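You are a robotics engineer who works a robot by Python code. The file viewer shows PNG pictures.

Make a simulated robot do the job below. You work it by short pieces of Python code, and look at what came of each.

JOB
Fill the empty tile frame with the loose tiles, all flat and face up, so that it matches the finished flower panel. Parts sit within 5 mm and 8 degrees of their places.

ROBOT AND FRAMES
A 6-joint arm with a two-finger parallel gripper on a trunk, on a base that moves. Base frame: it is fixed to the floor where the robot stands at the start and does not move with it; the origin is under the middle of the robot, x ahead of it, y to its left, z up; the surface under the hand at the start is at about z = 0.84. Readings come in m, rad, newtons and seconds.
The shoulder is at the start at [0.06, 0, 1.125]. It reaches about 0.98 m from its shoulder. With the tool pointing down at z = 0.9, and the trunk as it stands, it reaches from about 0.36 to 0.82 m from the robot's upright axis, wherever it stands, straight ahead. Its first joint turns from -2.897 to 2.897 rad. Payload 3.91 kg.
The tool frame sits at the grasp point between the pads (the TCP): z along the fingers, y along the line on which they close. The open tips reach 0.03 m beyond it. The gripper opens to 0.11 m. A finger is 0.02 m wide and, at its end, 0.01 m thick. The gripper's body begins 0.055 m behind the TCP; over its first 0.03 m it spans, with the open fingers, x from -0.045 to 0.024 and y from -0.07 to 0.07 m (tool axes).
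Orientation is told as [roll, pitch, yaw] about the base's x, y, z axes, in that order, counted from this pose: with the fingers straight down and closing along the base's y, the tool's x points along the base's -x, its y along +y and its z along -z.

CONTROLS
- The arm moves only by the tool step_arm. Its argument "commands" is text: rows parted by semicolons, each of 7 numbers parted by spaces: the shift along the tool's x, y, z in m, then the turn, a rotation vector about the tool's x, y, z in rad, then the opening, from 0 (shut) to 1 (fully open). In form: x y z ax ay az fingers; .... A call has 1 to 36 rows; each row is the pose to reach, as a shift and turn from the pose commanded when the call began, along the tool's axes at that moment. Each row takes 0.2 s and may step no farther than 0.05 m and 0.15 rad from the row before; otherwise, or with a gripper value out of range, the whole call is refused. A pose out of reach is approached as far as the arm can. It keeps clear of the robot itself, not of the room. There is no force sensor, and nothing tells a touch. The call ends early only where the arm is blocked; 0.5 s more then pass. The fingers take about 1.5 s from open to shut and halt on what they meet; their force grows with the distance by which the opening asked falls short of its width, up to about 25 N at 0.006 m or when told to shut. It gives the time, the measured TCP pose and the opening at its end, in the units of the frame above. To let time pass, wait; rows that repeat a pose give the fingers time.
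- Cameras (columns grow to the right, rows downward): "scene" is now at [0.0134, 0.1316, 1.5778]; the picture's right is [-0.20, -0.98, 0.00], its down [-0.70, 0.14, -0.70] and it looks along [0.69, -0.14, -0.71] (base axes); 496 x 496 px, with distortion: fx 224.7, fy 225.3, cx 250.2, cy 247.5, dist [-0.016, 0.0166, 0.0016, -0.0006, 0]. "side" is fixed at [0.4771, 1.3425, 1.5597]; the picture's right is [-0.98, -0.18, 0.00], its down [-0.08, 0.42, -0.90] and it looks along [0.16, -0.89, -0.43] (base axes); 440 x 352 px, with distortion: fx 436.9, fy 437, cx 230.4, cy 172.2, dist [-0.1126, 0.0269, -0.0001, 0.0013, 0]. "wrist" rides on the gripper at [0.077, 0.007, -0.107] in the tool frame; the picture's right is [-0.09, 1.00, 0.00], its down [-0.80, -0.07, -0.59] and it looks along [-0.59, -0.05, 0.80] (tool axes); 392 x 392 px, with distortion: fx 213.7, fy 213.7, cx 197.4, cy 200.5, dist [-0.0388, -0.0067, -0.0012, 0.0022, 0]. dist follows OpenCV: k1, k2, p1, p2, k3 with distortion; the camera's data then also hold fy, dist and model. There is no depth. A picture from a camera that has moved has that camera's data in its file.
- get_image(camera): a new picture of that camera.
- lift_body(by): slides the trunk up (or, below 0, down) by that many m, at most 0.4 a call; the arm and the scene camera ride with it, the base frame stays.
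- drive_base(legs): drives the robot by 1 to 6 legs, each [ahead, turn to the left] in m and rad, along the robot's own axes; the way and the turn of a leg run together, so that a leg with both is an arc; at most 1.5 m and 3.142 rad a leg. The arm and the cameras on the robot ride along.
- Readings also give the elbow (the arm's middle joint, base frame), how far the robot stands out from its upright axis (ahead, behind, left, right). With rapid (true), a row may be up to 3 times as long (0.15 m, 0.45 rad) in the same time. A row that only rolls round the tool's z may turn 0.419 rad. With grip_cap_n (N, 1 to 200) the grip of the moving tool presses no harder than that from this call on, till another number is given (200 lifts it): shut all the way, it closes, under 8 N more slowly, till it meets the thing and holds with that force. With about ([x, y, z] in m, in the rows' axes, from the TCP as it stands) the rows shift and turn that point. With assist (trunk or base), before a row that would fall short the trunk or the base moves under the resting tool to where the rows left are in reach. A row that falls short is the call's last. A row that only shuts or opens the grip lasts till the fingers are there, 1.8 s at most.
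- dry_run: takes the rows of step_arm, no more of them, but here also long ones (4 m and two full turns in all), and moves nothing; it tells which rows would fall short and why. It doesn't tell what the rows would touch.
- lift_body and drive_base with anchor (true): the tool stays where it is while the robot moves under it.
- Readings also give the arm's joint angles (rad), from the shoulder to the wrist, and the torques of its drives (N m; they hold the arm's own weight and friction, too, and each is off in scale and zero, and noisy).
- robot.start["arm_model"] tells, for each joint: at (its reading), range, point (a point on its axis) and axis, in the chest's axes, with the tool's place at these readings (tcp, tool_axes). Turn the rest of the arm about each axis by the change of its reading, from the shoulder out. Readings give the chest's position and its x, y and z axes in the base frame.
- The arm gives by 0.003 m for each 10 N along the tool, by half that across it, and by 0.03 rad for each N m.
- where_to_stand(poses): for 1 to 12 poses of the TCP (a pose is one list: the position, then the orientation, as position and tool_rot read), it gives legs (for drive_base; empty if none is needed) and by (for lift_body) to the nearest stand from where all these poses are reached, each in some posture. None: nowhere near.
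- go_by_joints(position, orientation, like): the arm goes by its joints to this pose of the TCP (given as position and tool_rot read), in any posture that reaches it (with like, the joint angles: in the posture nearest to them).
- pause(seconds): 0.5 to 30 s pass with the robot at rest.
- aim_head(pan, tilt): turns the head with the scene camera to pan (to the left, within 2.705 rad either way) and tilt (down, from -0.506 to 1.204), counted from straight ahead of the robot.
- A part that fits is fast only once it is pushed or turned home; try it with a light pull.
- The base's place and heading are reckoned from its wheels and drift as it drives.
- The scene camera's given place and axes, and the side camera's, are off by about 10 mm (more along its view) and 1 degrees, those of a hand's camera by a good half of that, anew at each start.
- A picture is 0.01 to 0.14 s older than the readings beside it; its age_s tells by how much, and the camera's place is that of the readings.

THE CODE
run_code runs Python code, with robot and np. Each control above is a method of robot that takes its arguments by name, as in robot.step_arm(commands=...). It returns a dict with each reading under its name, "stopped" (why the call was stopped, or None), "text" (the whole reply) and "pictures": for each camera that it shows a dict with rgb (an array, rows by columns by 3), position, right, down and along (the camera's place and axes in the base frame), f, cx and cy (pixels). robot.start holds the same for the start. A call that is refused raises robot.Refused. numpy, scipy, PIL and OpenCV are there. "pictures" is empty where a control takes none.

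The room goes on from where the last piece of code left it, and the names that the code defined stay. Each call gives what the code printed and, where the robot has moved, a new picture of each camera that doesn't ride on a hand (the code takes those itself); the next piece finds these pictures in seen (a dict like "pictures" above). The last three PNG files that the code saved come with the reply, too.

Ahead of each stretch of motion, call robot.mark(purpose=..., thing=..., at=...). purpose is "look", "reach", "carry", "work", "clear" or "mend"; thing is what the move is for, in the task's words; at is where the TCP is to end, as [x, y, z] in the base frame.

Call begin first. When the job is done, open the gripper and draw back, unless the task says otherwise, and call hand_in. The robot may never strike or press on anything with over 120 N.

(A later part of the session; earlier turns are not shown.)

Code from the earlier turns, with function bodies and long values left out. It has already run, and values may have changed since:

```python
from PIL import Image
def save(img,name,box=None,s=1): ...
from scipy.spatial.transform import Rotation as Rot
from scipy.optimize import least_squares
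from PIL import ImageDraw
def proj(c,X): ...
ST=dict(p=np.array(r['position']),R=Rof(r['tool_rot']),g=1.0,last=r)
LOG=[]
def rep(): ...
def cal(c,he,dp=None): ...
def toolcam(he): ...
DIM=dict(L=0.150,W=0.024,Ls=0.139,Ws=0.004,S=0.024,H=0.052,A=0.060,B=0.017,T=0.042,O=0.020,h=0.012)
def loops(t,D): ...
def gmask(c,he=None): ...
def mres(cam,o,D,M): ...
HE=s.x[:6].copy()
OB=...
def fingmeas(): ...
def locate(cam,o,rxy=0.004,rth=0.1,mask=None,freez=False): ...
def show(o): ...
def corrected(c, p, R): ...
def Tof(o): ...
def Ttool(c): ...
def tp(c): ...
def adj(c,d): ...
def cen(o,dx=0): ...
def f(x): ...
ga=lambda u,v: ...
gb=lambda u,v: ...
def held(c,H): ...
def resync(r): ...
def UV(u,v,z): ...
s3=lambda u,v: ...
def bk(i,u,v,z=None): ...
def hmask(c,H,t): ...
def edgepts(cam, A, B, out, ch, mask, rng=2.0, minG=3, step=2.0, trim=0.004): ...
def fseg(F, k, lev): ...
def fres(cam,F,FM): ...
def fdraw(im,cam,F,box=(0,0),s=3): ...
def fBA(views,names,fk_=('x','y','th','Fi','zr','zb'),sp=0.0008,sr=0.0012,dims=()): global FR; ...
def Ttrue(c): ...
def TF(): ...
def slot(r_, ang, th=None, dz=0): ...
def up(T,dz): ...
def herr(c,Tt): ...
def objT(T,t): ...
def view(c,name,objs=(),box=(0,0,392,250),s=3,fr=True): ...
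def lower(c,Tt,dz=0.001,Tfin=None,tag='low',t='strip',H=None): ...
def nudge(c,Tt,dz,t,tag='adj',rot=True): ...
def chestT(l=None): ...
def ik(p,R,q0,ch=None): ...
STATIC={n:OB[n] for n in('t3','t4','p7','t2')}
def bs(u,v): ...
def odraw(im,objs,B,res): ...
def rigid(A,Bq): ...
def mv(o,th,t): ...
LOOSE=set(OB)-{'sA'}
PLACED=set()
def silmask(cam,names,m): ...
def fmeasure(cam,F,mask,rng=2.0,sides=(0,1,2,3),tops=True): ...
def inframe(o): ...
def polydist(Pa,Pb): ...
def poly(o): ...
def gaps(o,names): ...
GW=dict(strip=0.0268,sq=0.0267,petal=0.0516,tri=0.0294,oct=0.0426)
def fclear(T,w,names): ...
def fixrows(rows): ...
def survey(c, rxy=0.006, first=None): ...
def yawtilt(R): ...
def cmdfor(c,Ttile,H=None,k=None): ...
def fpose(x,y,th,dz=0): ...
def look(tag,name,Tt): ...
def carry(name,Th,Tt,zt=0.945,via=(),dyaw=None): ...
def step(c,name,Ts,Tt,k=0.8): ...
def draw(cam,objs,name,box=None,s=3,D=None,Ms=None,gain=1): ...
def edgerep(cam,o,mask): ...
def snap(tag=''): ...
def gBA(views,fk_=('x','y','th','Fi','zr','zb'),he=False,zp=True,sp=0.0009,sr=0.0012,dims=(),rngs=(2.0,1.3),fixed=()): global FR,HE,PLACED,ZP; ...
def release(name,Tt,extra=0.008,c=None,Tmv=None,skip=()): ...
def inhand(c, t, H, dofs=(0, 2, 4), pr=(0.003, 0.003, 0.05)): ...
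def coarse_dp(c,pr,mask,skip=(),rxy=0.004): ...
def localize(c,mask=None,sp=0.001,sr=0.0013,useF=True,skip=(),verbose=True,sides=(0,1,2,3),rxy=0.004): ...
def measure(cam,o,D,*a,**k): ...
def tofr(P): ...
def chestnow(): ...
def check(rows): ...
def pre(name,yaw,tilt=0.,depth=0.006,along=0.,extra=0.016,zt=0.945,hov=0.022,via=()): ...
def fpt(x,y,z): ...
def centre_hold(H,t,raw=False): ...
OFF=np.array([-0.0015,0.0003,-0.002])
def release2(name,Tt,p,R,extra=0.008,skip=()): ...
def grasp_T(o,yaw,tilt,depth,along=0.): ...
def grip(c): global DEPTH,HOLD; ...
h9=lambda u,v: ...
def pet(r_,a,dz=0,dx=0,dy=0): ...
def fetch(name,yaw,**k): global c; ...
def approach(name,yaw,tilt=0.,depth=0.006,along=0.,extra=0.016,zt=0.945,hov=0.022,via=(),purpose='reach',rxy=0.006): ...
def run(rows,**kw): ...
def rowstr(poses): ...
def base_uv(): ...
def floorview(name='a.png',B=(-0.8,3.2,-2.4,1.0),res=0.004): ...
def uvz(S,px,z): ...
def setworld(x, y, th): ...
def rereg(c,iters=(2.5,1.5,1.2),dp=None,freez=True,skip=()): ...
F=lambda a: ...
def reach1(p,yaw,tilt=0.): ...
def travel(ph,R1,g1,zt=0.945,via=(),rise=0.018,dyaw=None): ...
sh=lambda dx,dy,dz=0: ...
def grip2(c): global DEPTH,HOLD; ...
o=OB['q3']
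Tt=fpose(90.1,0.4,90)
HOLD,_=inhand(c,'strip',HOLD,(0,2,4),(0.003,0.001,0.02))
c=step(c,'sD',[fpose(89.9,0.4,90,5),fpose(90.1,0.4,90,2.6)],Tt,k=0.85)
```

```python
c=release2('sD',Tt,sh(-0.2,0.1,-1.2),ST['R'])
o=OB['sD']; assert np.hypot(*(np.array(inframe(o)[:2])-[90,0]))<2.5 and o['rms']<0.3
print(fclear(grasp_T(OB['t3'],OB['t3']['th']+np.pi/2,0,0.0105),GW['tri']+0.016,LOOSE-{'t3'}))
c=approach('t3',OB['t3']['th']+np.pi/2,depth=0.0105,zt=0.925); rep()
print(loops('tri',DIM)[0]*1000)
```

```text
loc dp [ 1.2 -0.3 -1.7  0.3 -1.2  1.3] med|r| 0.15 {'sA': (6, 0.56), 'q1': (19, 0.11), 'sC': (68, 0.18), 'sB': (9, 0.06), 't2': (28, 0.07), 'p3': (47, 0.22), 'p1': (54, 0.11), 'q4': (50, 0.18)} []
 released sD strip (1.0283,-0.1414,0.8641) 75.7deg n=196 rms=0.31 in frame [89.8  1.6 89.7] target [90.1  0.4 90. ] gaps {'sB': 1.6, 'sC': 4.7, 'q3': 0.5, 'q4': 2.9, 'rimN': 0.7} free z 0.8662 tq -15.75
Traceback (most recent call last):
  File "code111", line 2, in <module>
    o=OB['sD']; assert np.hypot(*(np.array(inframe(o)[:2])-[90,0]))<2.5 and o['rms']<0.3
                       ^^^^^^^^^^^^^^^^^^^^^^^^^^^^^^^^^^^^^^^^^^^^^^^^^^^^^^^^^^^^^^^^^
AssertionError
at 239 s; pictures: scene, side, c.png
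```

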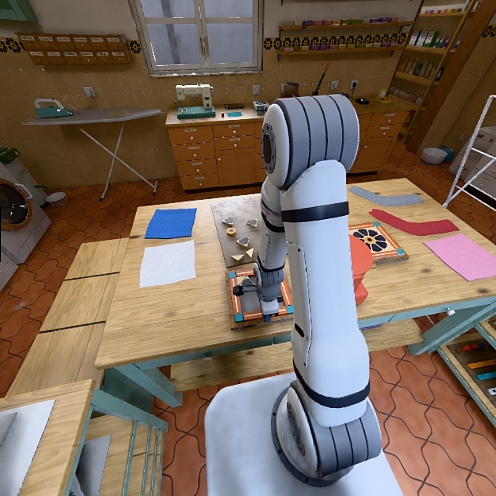

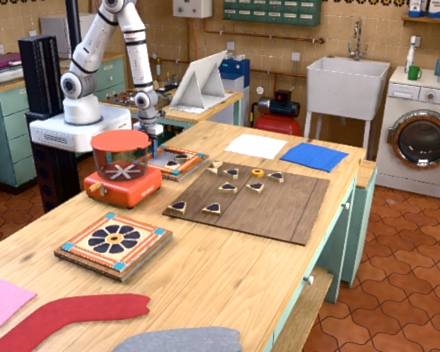

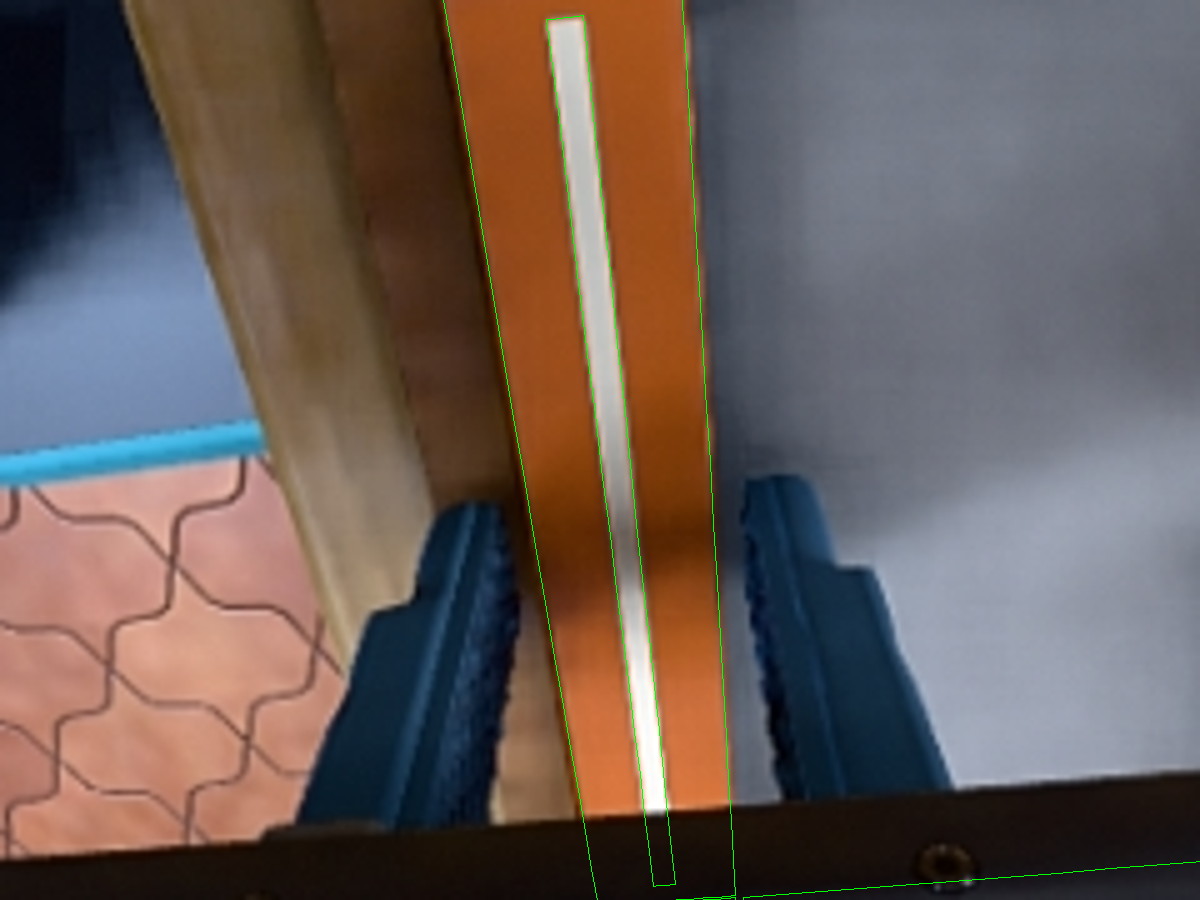

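```python
view(c,'a.png',[STATIC[n] for n in PLACED],(100,0,392,250),4,fr=False)
save(c['rgb'],'b.png',(130,0,260,100),8)
def fit6(c,o,dofs=(0,1,2,3,4,5),pr=(0.003,0.003,0.003,0.1,0.1,0.1),mask=None):
    cam=cal(c,HE,c['dp']); m=gmask(c) if mask is None else mask; T0=Tof(o); x=np.zeros(len(dofs))
    def camT(x):
        d=np.zeros(6); d[list(dofs)]=x; E=np.eye(4); E[:3,3]=d[:3]; E[:3,:3]=Rot.from_rotvec(d[3:]).as_matrix(); Hi=np.linalg.inv(T0@E)
        e=dict(cam); e['position']=Hi[:3,:3]@cam['position']+Hi[:3,3]
        for k in('right','down','along'): e[k]=Hi[:3,:3]@cam[k]
        return e
    o0=dict(t=o['t'],x=0.,y=0.,z=0.,th=0.)
    for rg in(2,1.5,1.2):
        M=measure(camT(x),o0,DIM,rg,m,step=1.5)
        s=least_squares(lambda x:np.r_[mres(camT(x),o0,DIM,M),x/np.array(pr)[list(dofs)]*.5],x,loss='soft_l1',f_scale=0.3,x_scale=0.001); x=s.x
    return (x*1000).round(1),round(float(np.sqrt(np.mean(s.fun**2))),2),len(M)
print(fit6(c,OB['sD'])); print(fit6(c,OB['sD'],(0,1,2,5))); print('sC',fit6(c,STATIC['sC'],(0,1,2,5)),'q4',fit6(c,STATIC['q4'],(0,1,2,5)))
rep()
```

```text
(array([-0.2,  0.1,  2.1, 55.8, 22.2, -2.2]), 0.18, 197)
(array([-0.1,  0.1,  2.3, -0.7]), 0.19, 197)
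sC (array([ 0.2,  0.1,  2.3, -0.3]), 0.17, 107) q4 (array([-0.1,  0.1,  0.4,  1.5]), 0.12, 84)
t 239.4 p [ 1.0273 -0.1392  0.8914] rpy [0.003, -0.006, 1.323] err mm [ 1.6 -0.1 -0.4] mrad [-1.2 -0.5 -2.1] w 0.0353 base [1.4012, -0.2074, 2.923] chest z 1.1299 q [-0.044, 0.518, 0.0, 2.485, -0.047, 0.134, 1.691]
at 239 s; pictures: a.png, b.png
```

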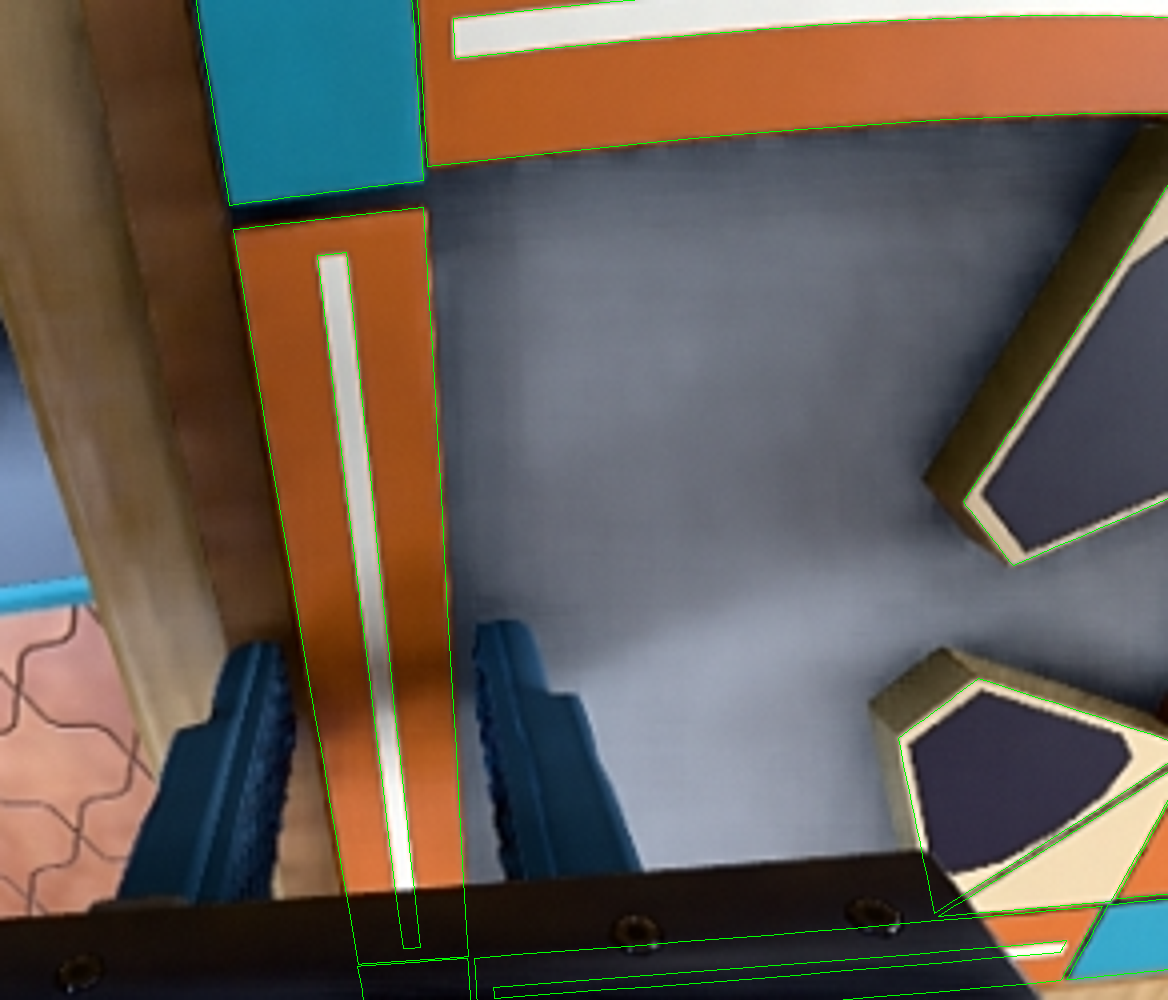

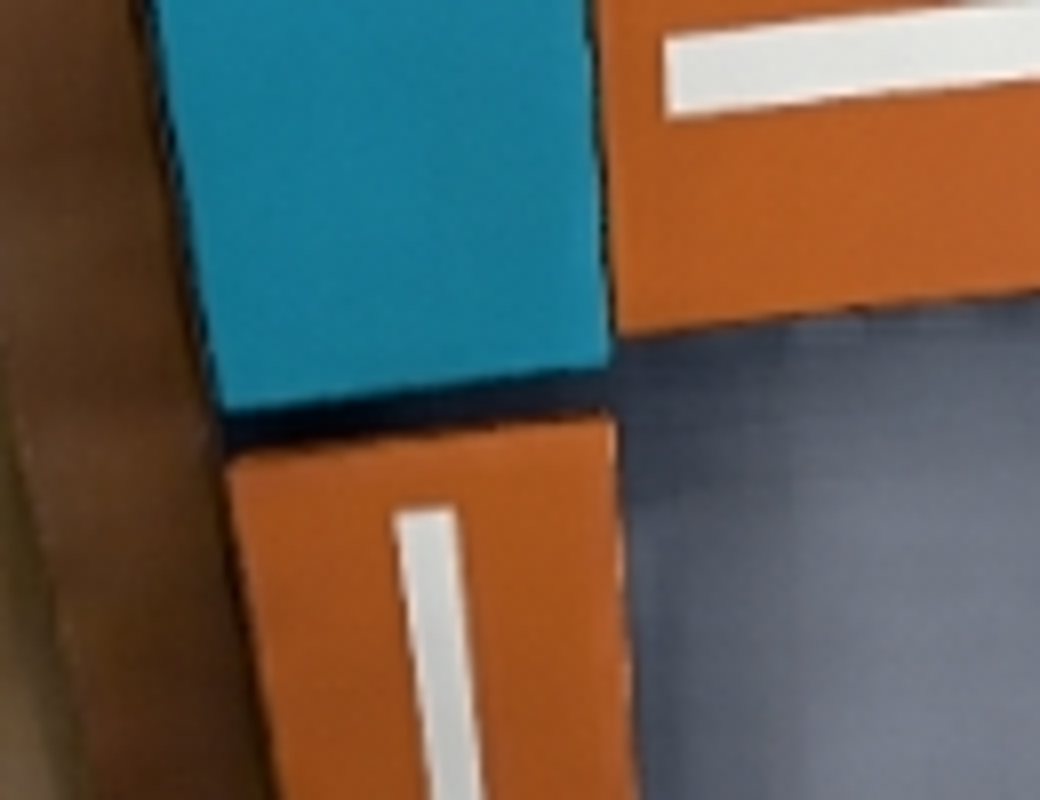

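```python
print(loops('tri',DIM)[0]*1000)
c=approach('t3',OB['t3']['th']+np.pi/2,depth=0.0105,zt=0.925); rep()
for n in ('t1','t2'): print(n,np.round(inframe(OB[n]),1),gaps(OB[n],PLACED))
for x,y,a in((65.2,65.6,45),(65.0,-65.6,-45)): print(gaps(objT(fpose(x,y,a),'tri'),PLACED))
```

```text
[[ 14.70782105   0.        ]
 [-14.70782105  29.4156421 ]
 [-14.70782105 -29.4156421 ]]
 finger room [(48.0, 't4'), (26.2, 't4')]
tool [ 0.7556 -0.1323  0.9024] rpy [4.000e-04 2.300e-03 1.264e+00] vs cmd mm [ 1.4 -1.1 -1.1] mrad [-2.1  1.1  0.2] w 0.0452
 survey dp [ 0.1  0.1 -0.8  0.6 -0.4  0.5] dz 0.19 {'p7': (102, 0.08), 't3': (103, 0.15)}
 found tri (0.7563,-0.1341,0.8584) -17.9deg n=103 rms=0.15 moved [ 0.  -0.9 -0.3]
t 241.8 p [ 0.7559 -0.1321  0.9032] rpy [0.0, 0.001, 1.265] err mm [ 1.6 -0.9 -0.3] mrad [-1.   0.3  1.2] w 0.0452 base [1.4012, -0.2074, 2.923] chest z 1.1299 q [-0.108, 0.84, 0.0, 1.602, 0.003, 0.698, 1.763]
t1 [ -65.5  -66.  -134.5] {'q2': 0.8, 'sC': 0.7, 'sA': 1.1, 'p1': 1.8}
t2 [-65.6  65.7 134.4] {'sB': 1.2, 'q1': 0.9, 'p3': 1.7, 'sA': 0.6}
{'sD': 1.1, 'sB': 1.2, 'q3': 1.8}
{'sD': 0.6, 'sC': 1.6, 'q4': 0.4}
at 242 s; pictures: scene, side, a.png
```

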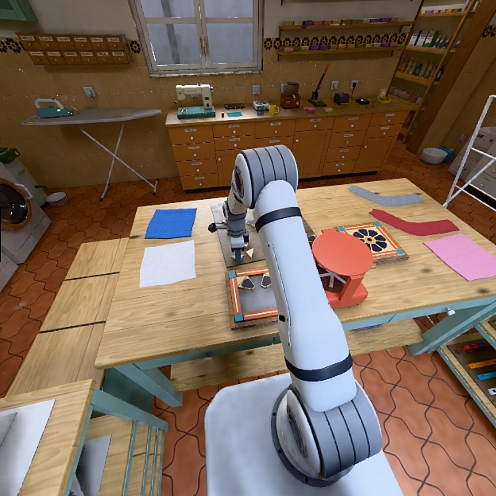

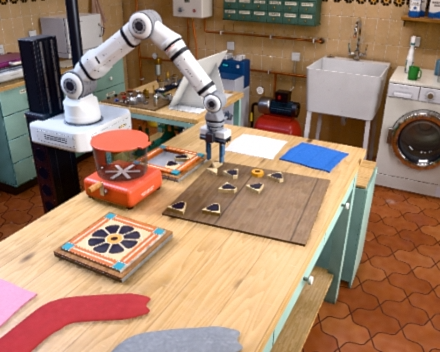

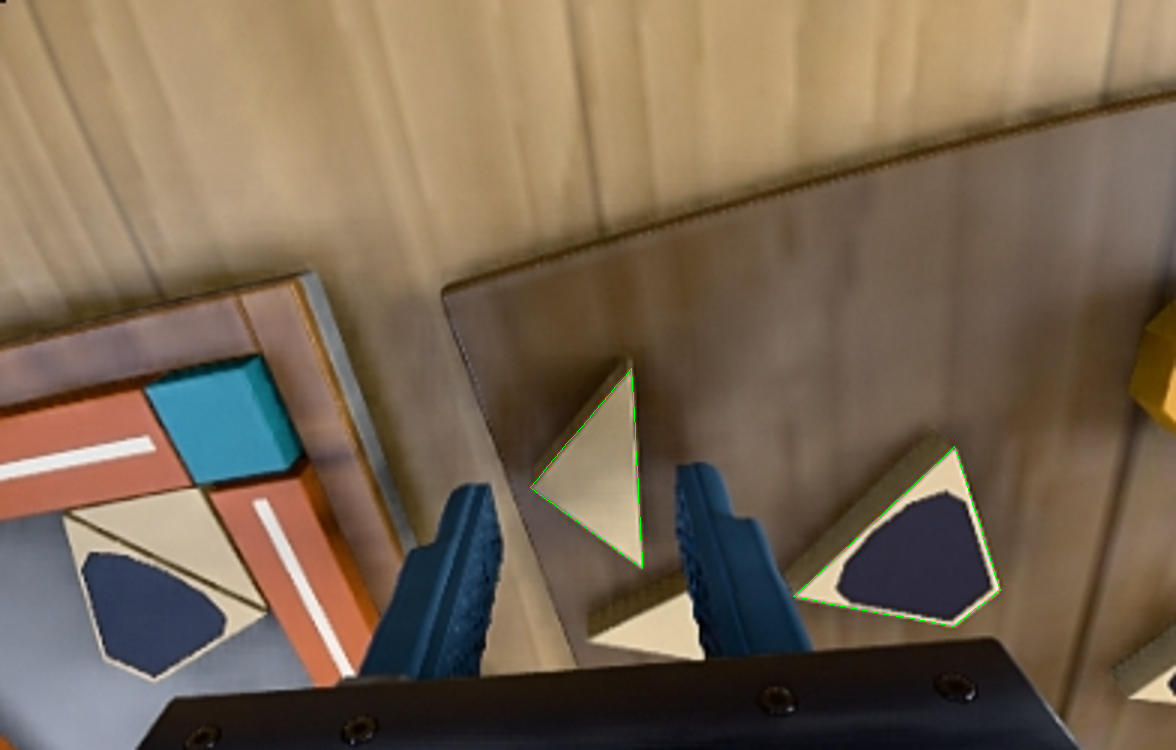

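```python
c=grip(c); rep(); assert abs(ST['w']-GW['tri'])<0.0025 and 9<DEPTH<13 and abs(HOLD[1,3])<0.002
Tt=fpose(65.2,65.6,45)
c=carry('t3',fpose(62,63,45,21),Tt,zt=0.92); rep()
inhand(c,'tri',HOLD,(1,2,3));
```

```text
tool [ 0.7551 -0.1354  0.8823] rpy [8.0000e-04 2.0000e-03 1.2562e+00] vs cmd mm [ 0.6 -2.9 -1.2] mrad [-2.4  1.7 -2.3] w 0.0285
 survey dp [ 0.3  0.5 -1.8 -0.4 -1.3  0.9] dz 0.04 {'t3': (67, 0.11)}
 gripped tri (0.7559,-0.1349,0.8584) -17.5deg n=67 rms=0.11 free z 0.8583 in hand mm [-0.3 -0.4 22.1] yaw off 0.5 depth 11.6
t 243.4 p [ 0.7558 -0.1345  0.8814] rpy [-0.002, 0.002, 1.258] err mm [ 1.3 -1.9 -2.1] mrad [-3.3 -0.9 -0.4] w 0.0285 base [1.4012, -0.2074, 2.923] chest z 1.1299 q [-0.112, 0.878, 0.0, 1.597, 0.003, 0.667, 1.775]
 loc dp [ 0.6  0.1 -2.1  0.9  1.   0.4] med|r| 0.24 {'sA': (23, 0.34), 'sC': (8, 0.08), 'sB': (12, 0.21), 'p3': (35, 0.63), 'p1': (49, 0.38), 'q3': (27, 0.31), 'sD': (131, 0.21)} []
 held tile off target (frame axes) mm [-3.07 -1.13 22.65] mrad [-0.6 -4.9  3.7]
 seen-cmd [ 2.4 -0.6 -0.3] held at [62.1 64.5 45.2] slip [ 0.4  0.2 -0.7] gaps {'sD': 4.0, 'sB': 2.3, 'q3': 5.0} w 0.0285 tq -15.34
t 246.3 p [ 1.0163 -0.0731  0.909 ] rpy [-0.005, 0.005, 2.107] err mm [ 2.4  0.4 -0.1] mrad [-0.3 -5.3  3.3] w 0.0285 base [1.4012, -0.2074, 2.923] chest z 1.1299 q [0.141, 0.49, 0.0, 2.398, -0.002, 0.262, 0.675]
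 in hand: med|r| before 0.35 after 0.18 change {1: np.float64(0.6), 2: np.float64(-3.0), 3: np.float64(-29.1)} n 42
at 246 s; pictures: scene, side, b.png, c.png
```

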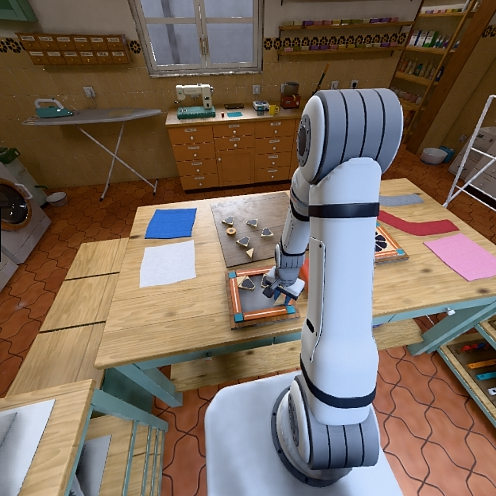

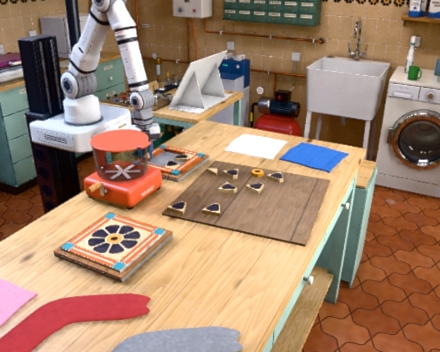

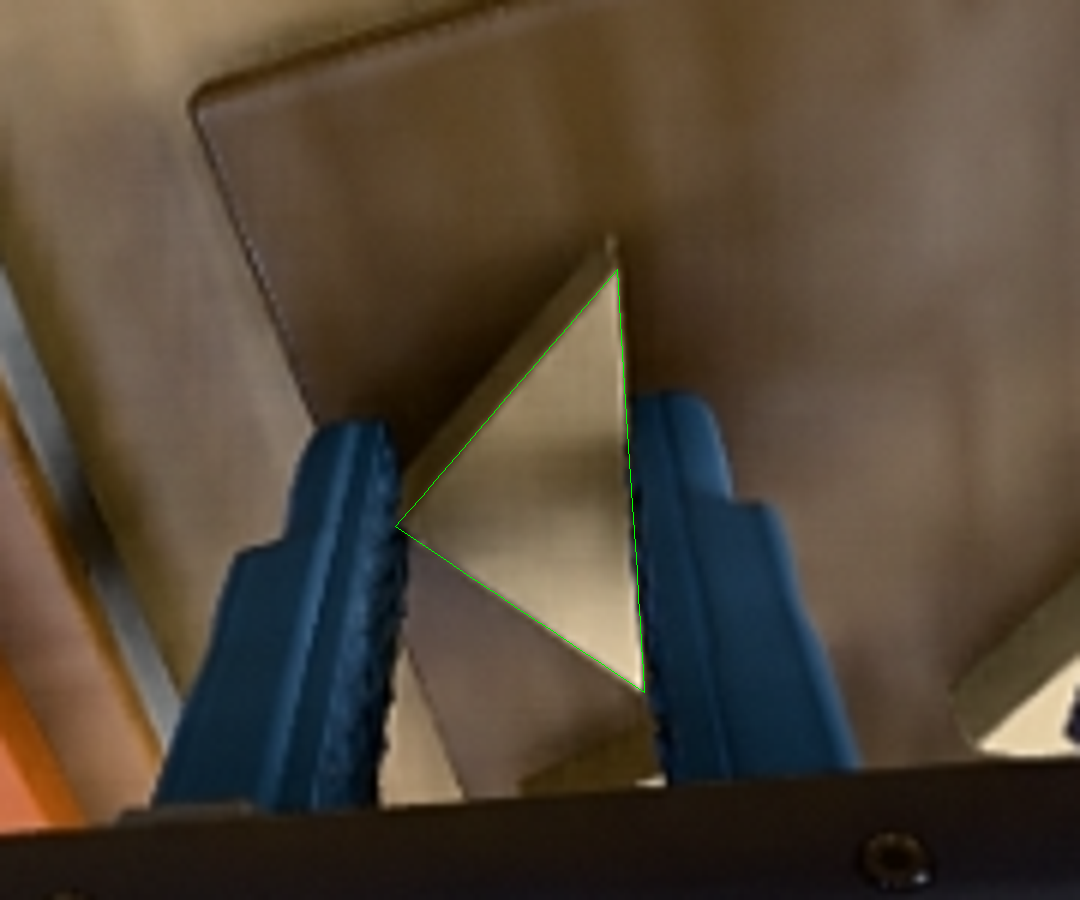

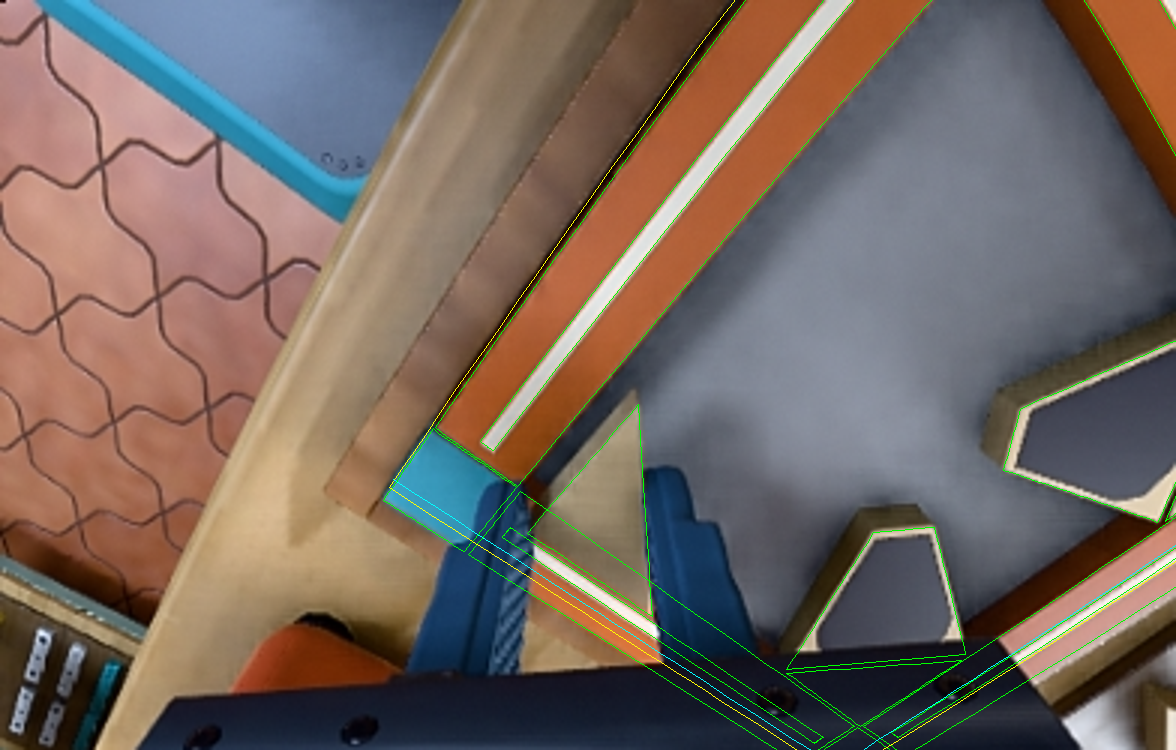

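```python
def cmp2(c1,c2,box=(150,110,250,230),s=6,name='a.png',H=None,t=None):
    ims=[]
    for k in (c1,c2):
        im=Image.fromarray(k['rgb']).crop(box).resize(((box[2]-box[0])*s,(box[3]-box[1])*s),Image.BICUBIC)
        if H is not None:
            d=ImageDraw.Draw(im); lp=loops(t,DIM)[0]; P3=(np.c_[lp,np.zeros(len(lp)),np.ones(len(lp))]@H.T)[:,:3]
            for u,v in (proj(toolcam(HE),P3)+.5-np.array(box[:2]))*s-.5: d.ellipse((u-2,v-2,u+2,v+2),fill=(0,255,0))
        ims.append(im)
    o=Image.new('RGB',(ims[0].width*2,ims[0].height)); o.paste(ims[0],(0,0)); o.paste(ims[1],(ims[0].width,0)); o.save(name)
cmp2(LOG[-2],LOG[-1],H=HOLD,t='tri'); print(LOG[-2].get('tag'),LOG[-1].get('tag'))
```

```text
grip_t3 car_t3
at 246 s; pictures: a.png
```

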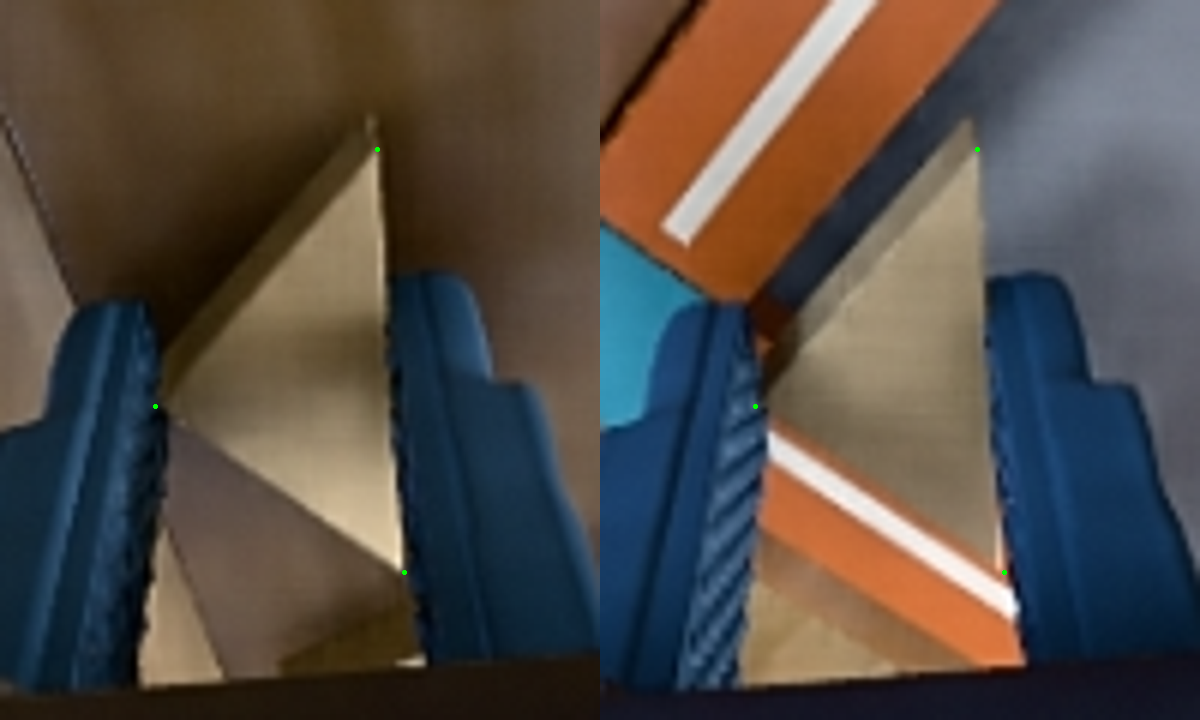

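```python
Tt=fpose(65.1,65.5,45)
c=step(c,'t3',[fpose(64.4,65.0,45,17),fpose(64.7,65.2,45,12.8)],Tt,k=0.6); rep()
```

```text
loc dp [ 1.1 -0.1 -1.  -0.   0.6  1.6] med|r| 0.21 {'sA': (19, 0.37), 'sB': (16, 0.2), 'p3': (29, 0.62), 'p1': (42, 0.34), 'q3': (16, 0.23), 'sD': (124, 0.17)} []
 held tile off target (frame axes) mm [-0.08 -0.58 12.78] mrad [ 0.9  3.2 -5.9]
 seen-cmd [ 2.5 -1.5 -1. ] held at [65.  64.9 44.7] slip [ 0.4 -0.1 -0.4] gaps {'sD': 1.4, 'sB': 1.8, 'q3': 2.4} w 0.0285 tq -15.54
t 247.0 p [ 1.0193 -0.0738  0.9005] rpy [0.0, -0.001, 2.098] err mm [ 2.5 -0.9  0.6] mrad [ 1.2 -0.7 -3.5] w 0.0285 base [1.4012, -0.2074, 2.923] chest z 1.1299 q [0.145, 0.515, 0.0, 2.41, -0.005, 0.216, 0.686]
at 247 s; pictures: scene, side, c.png
```

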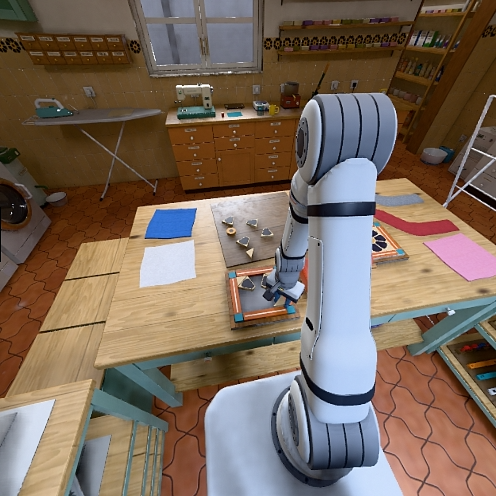

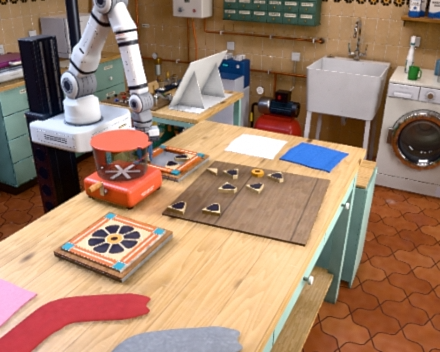

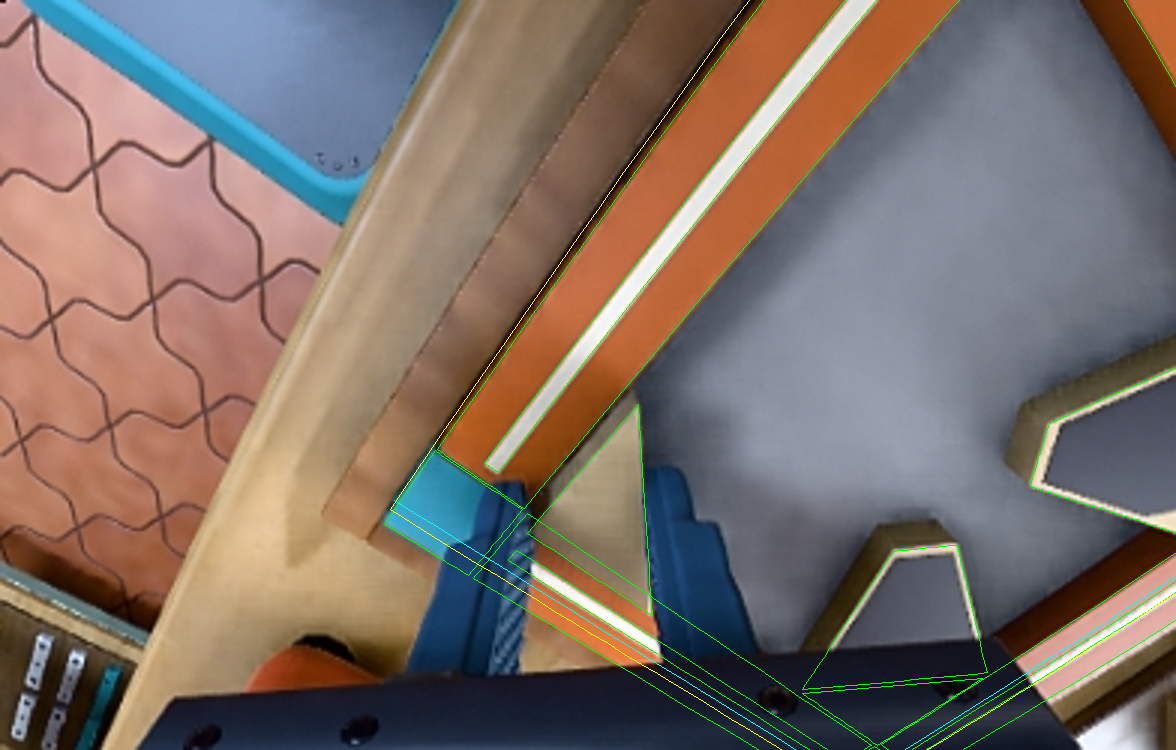

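```python
c=release2('t3',Tt,None,ST['R']); print(fit6(c,OB['t3'],(0,1,2,5)))
```

```text
loc dp [ 1.1 -0.1 -1.1 -0.   0.6  1.5] med|r| 0.2 {'sA': (19, 0.37), 'sB': (28, 0.17), 'p3': (28, 0.66), 'p1': (41, 0.36), 'q3': (13, 0.17), 'sD': (132, 0.18)} []
 released t3 tri (1.0192,-0.0739,0.8641) 30.5deg n=105 rms=0.16 in frame [64.7 65.  44.5] target [65.1 65.5 45. ] gaps {'sD': 1.7, 'sB': 1.6, 'q3': 2.6} free z 0.8637 tq -15.83
(array([ 0. ,  0.2, -0.3, -0.1]), 0.15, 105)
at 248 s; pictures: scene, side, c.png
```

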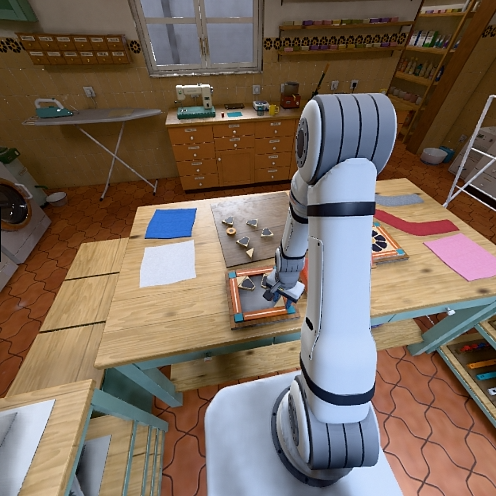

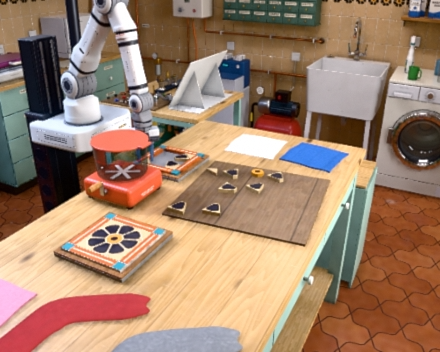

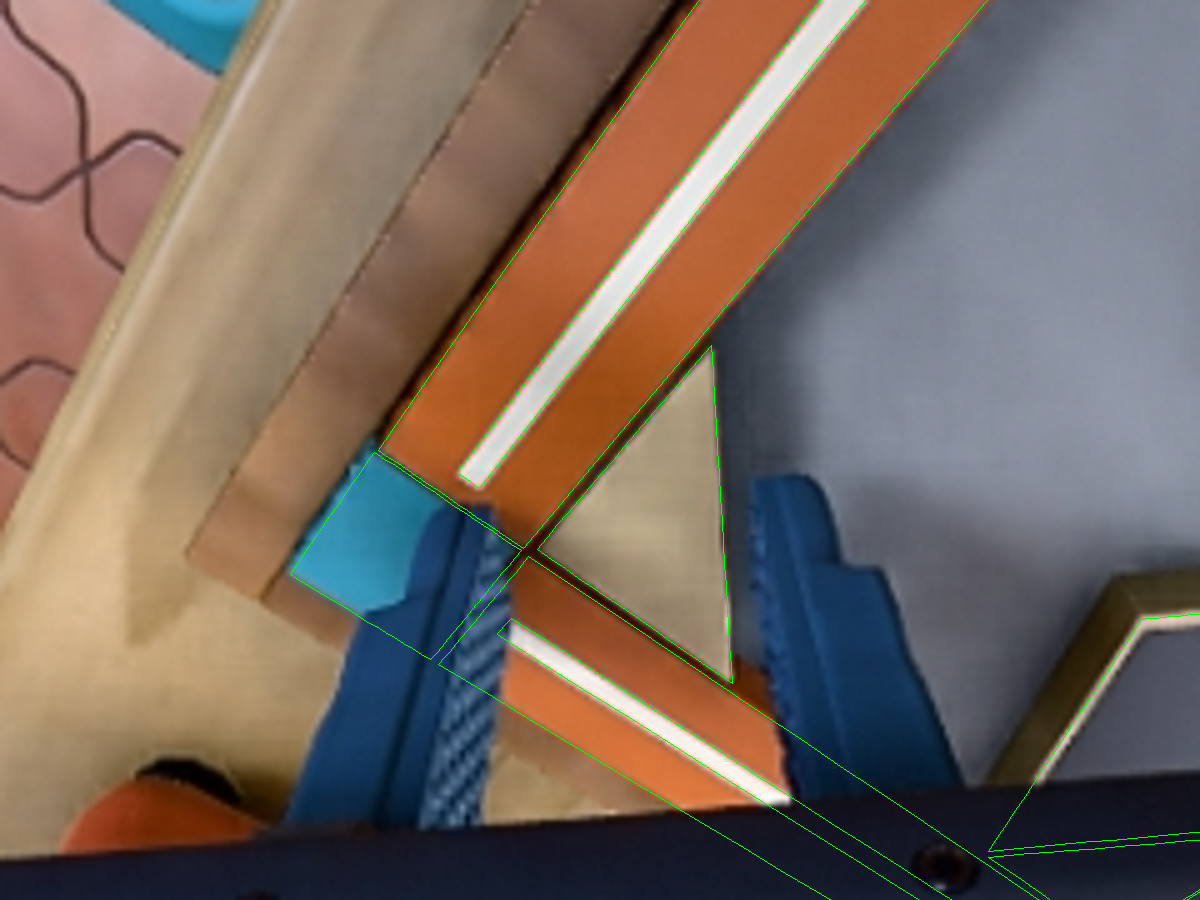

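```python
fetch('t4',OB['t4']['th']-np.pi/2,depth=0.0103,zt=0.92); assert 9<DEPTH<13 and abs(HOLD[1,3])<0.002
Tt=fpose(64.8,-65.6,-45)
c=carry('t4',fpose(62,-63,-45,21),Tt,zt=0.92); rep()
cmp2(LOG[-2],LOG[-1],H=HOLD,t='tri',name='b.png')
```

```text
finger room [(43.7, 'p7'), (18.5, 'p7')]
tool [ 0.7455 -0.0718  0.901 ] rpy [-2.0000e-03  4.0000e-04  2.5148e+00] vs cmd mm [ 1.9  2.3 -2.8] mrad [ 1.4 -1.5 -1.8] w 0.0453
 survey dp [-0.3  0.1 -0.   0.8  0.3 -0.4] dz 0.21 {'t4': (104, 0.11)}
 found tri (0.7466,-0.0757,0.8584) -125.7deg n=104 rms=0.11 moved [1.  0.5 0.1]
tool [ 0.7472 -0.076   0.8838] rpy [-1.000e-03 -4.000e-04  2.521e+00] vs cmd mm [ 2.4 -0.2 -0.3] mrad [ 2.1 -0.9  1. ] w 0.0284
 survey dp [-0.8  0.5 -1.7 -0.1 -0.1  1.5] dz -0.08 {'t4': (72, 0.06)}
 gripped tri (0.7461,-0.0746,0.8584) -125.8deg n=72 rms=0.06 free z 0.8586 in hand mm [-0.7 -0.6 23.6] yaw off -0.4 depth 10.0
 loc dp [ 0.5 -1.1  0.4 -0.6  1.7 -0.1] med|r| 0.19 {'sA': (35, 0.23), 'sC': (16, 0.24), 'sB': (30, 0.51), 't2': (30, 0.19), 'p3': (68, 0.34), 'p1': (26, 0.3), 'q4': (25, 0.11), 'q3': (10, 1.14), 'sD': (154, 0.14), 't3': (82, 0.18)} []
 held tile off target (frame axes) mm [-0.84  3.36 22.53] mrad [ 0.4 -0.4 -3. ]
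 seen-cmd [ 4.1 -1.7 -0.5] held at [ 64.  -62.2 -45.2] slip [0.1 0.3 0.1] gaps {'sD': 1.7, 'sC': 5.1, 'q4': 3.8} w 0.0284 tq -15.59
t 255.0 p [ 0.9883 -0.1945  0.9109] rpy [0.002, 0.002, -2.594] err mm [3.6 1.1 0.2] mrad [-1.4 -3.4 -0.4] w 0.0284 base [1.4012, -0.2074, 2.923] chest z 1.1299 q [-0.218, 0.492, 0.0, 2.384, -0.005, 0.267, -0.539]
at 255 s; pictures: scene, side, a.png, c.png, b.png
```

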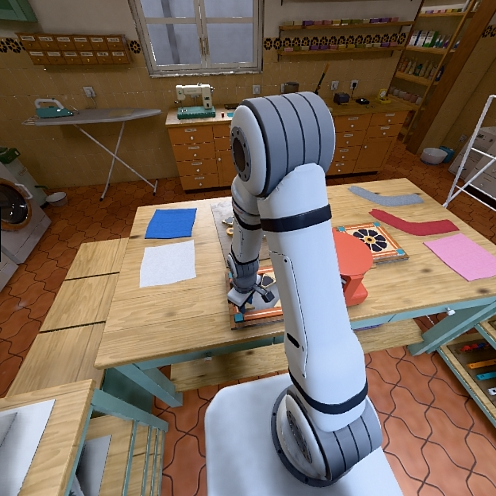

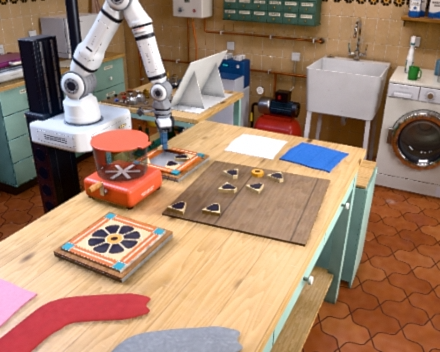

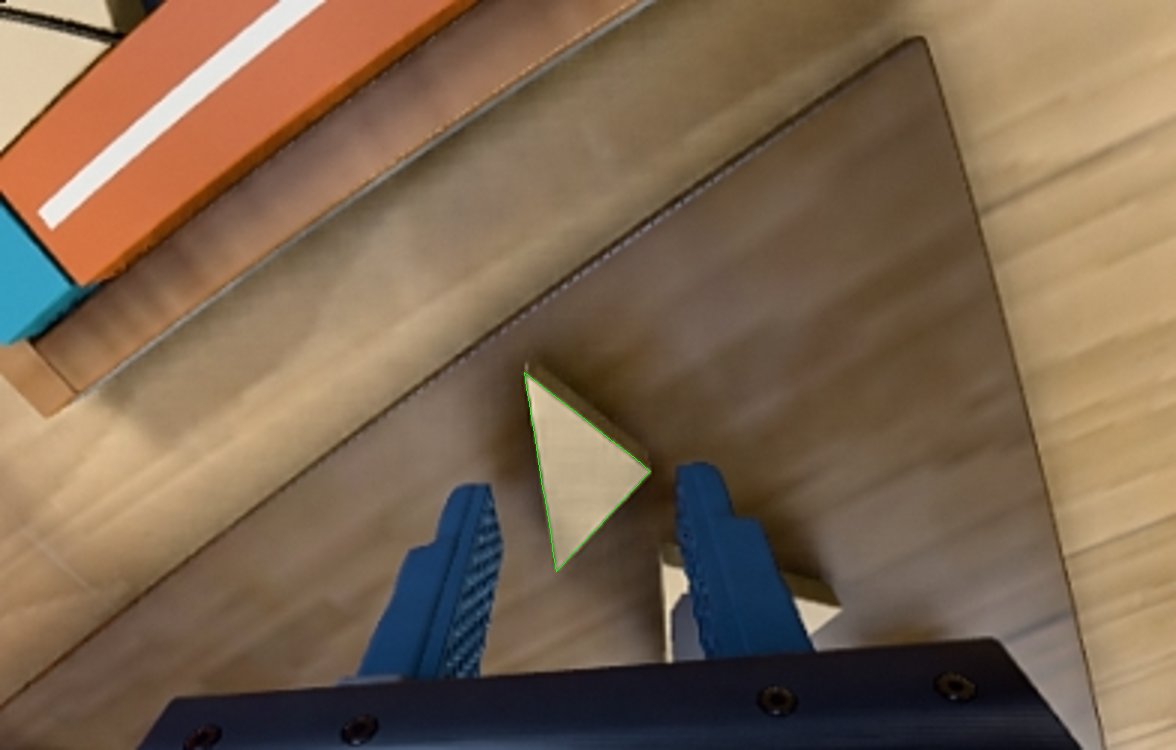

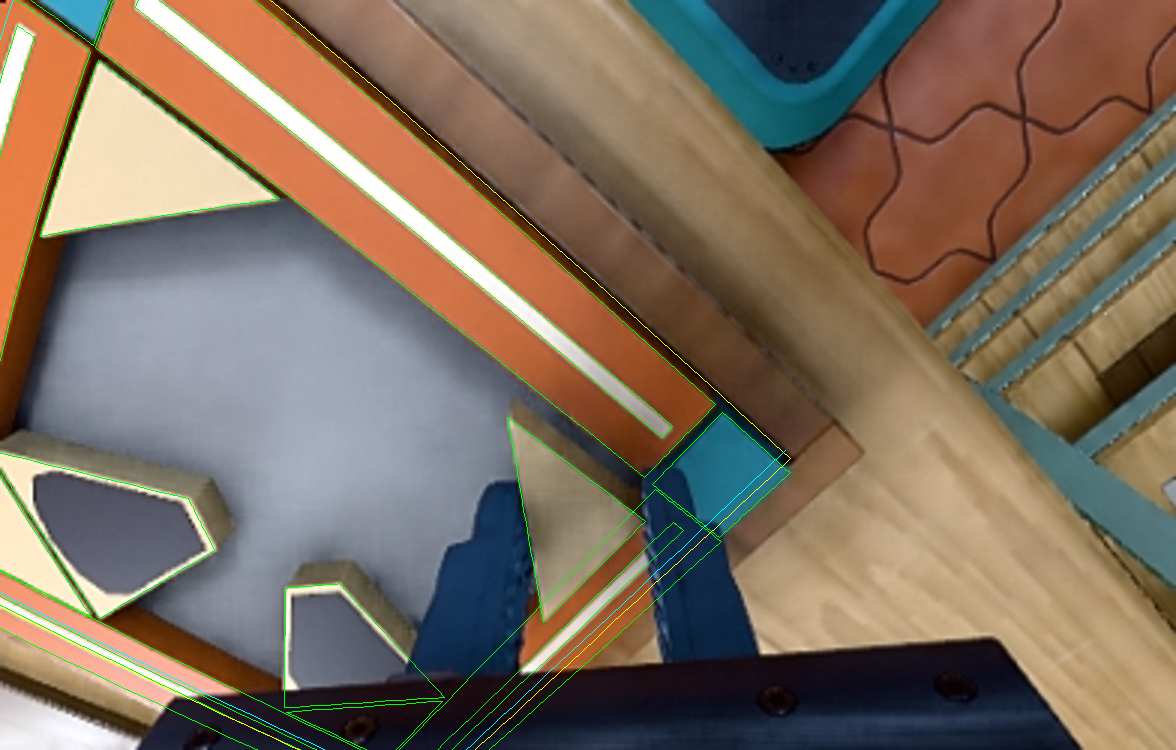

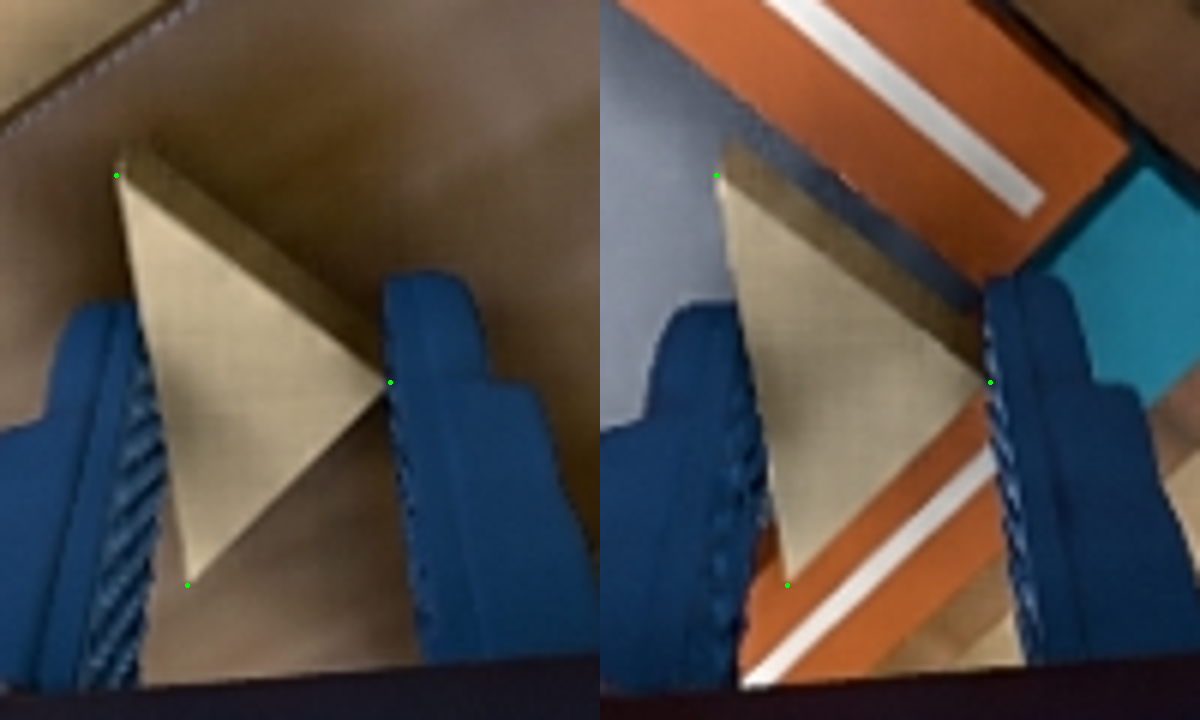

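```python
Tt=fpose(64.5,-65.5,-45); print(gaps(objT(Tt,'tri'),PLACED))
c=step(c,'t4',[fpose(63.9,-64.6,-45,17),fpose(64.2,-65.2,-45,11.2)],Tt,k=0.6); rep()
```

```text
{'sD': 1.1, 'sC': 1.7, 'q4': 0.9}
 loc dp [ 1.  -0.8  0.3 -0.5  1.6 -0.6] med|r| 0.16 {'sA': (23, 0.35), 'sC': (14, 0.28), 'sB': (8, 0.07), 't2': (16, 0.19), 'p3': (56, 0.24), 'p1': (25, 0.4), 'q4': (24, 0.09), 'q3': (5, 1.27), 'sD': (149, 0.12), 't3': (74, 0.13)} []
 held tile off target (frame axes) mm [-0.48  0.28 10.54] mrad [ 0.3 -1.2 -3.4]
 seen-cmd [ 3.  -1.8 -1.7] held at [ 64.  -65.2 -45.2] slip [0.1 0.3 0. ] gaps {'sD': 1.6, 'sC': 2.1, 'q4': 1.5} w 0.0284 tq -16.2
t 255.7 p [ 0.986  -0.1993  0.8986] rpy [0.002, 0.003, -2.594] err mm [ 1.  -0.9 -1.4] mrad [-0.8 -4.6 -2.3] w 0.0284 base [1.4012, -0.2074, 2.923] chest z 1.1299 q [-0.227, 0.527, 0.0, 2.381, -0.007, 0.236, -0.531]
at 256 s; pictures: scene, side, c.png
```

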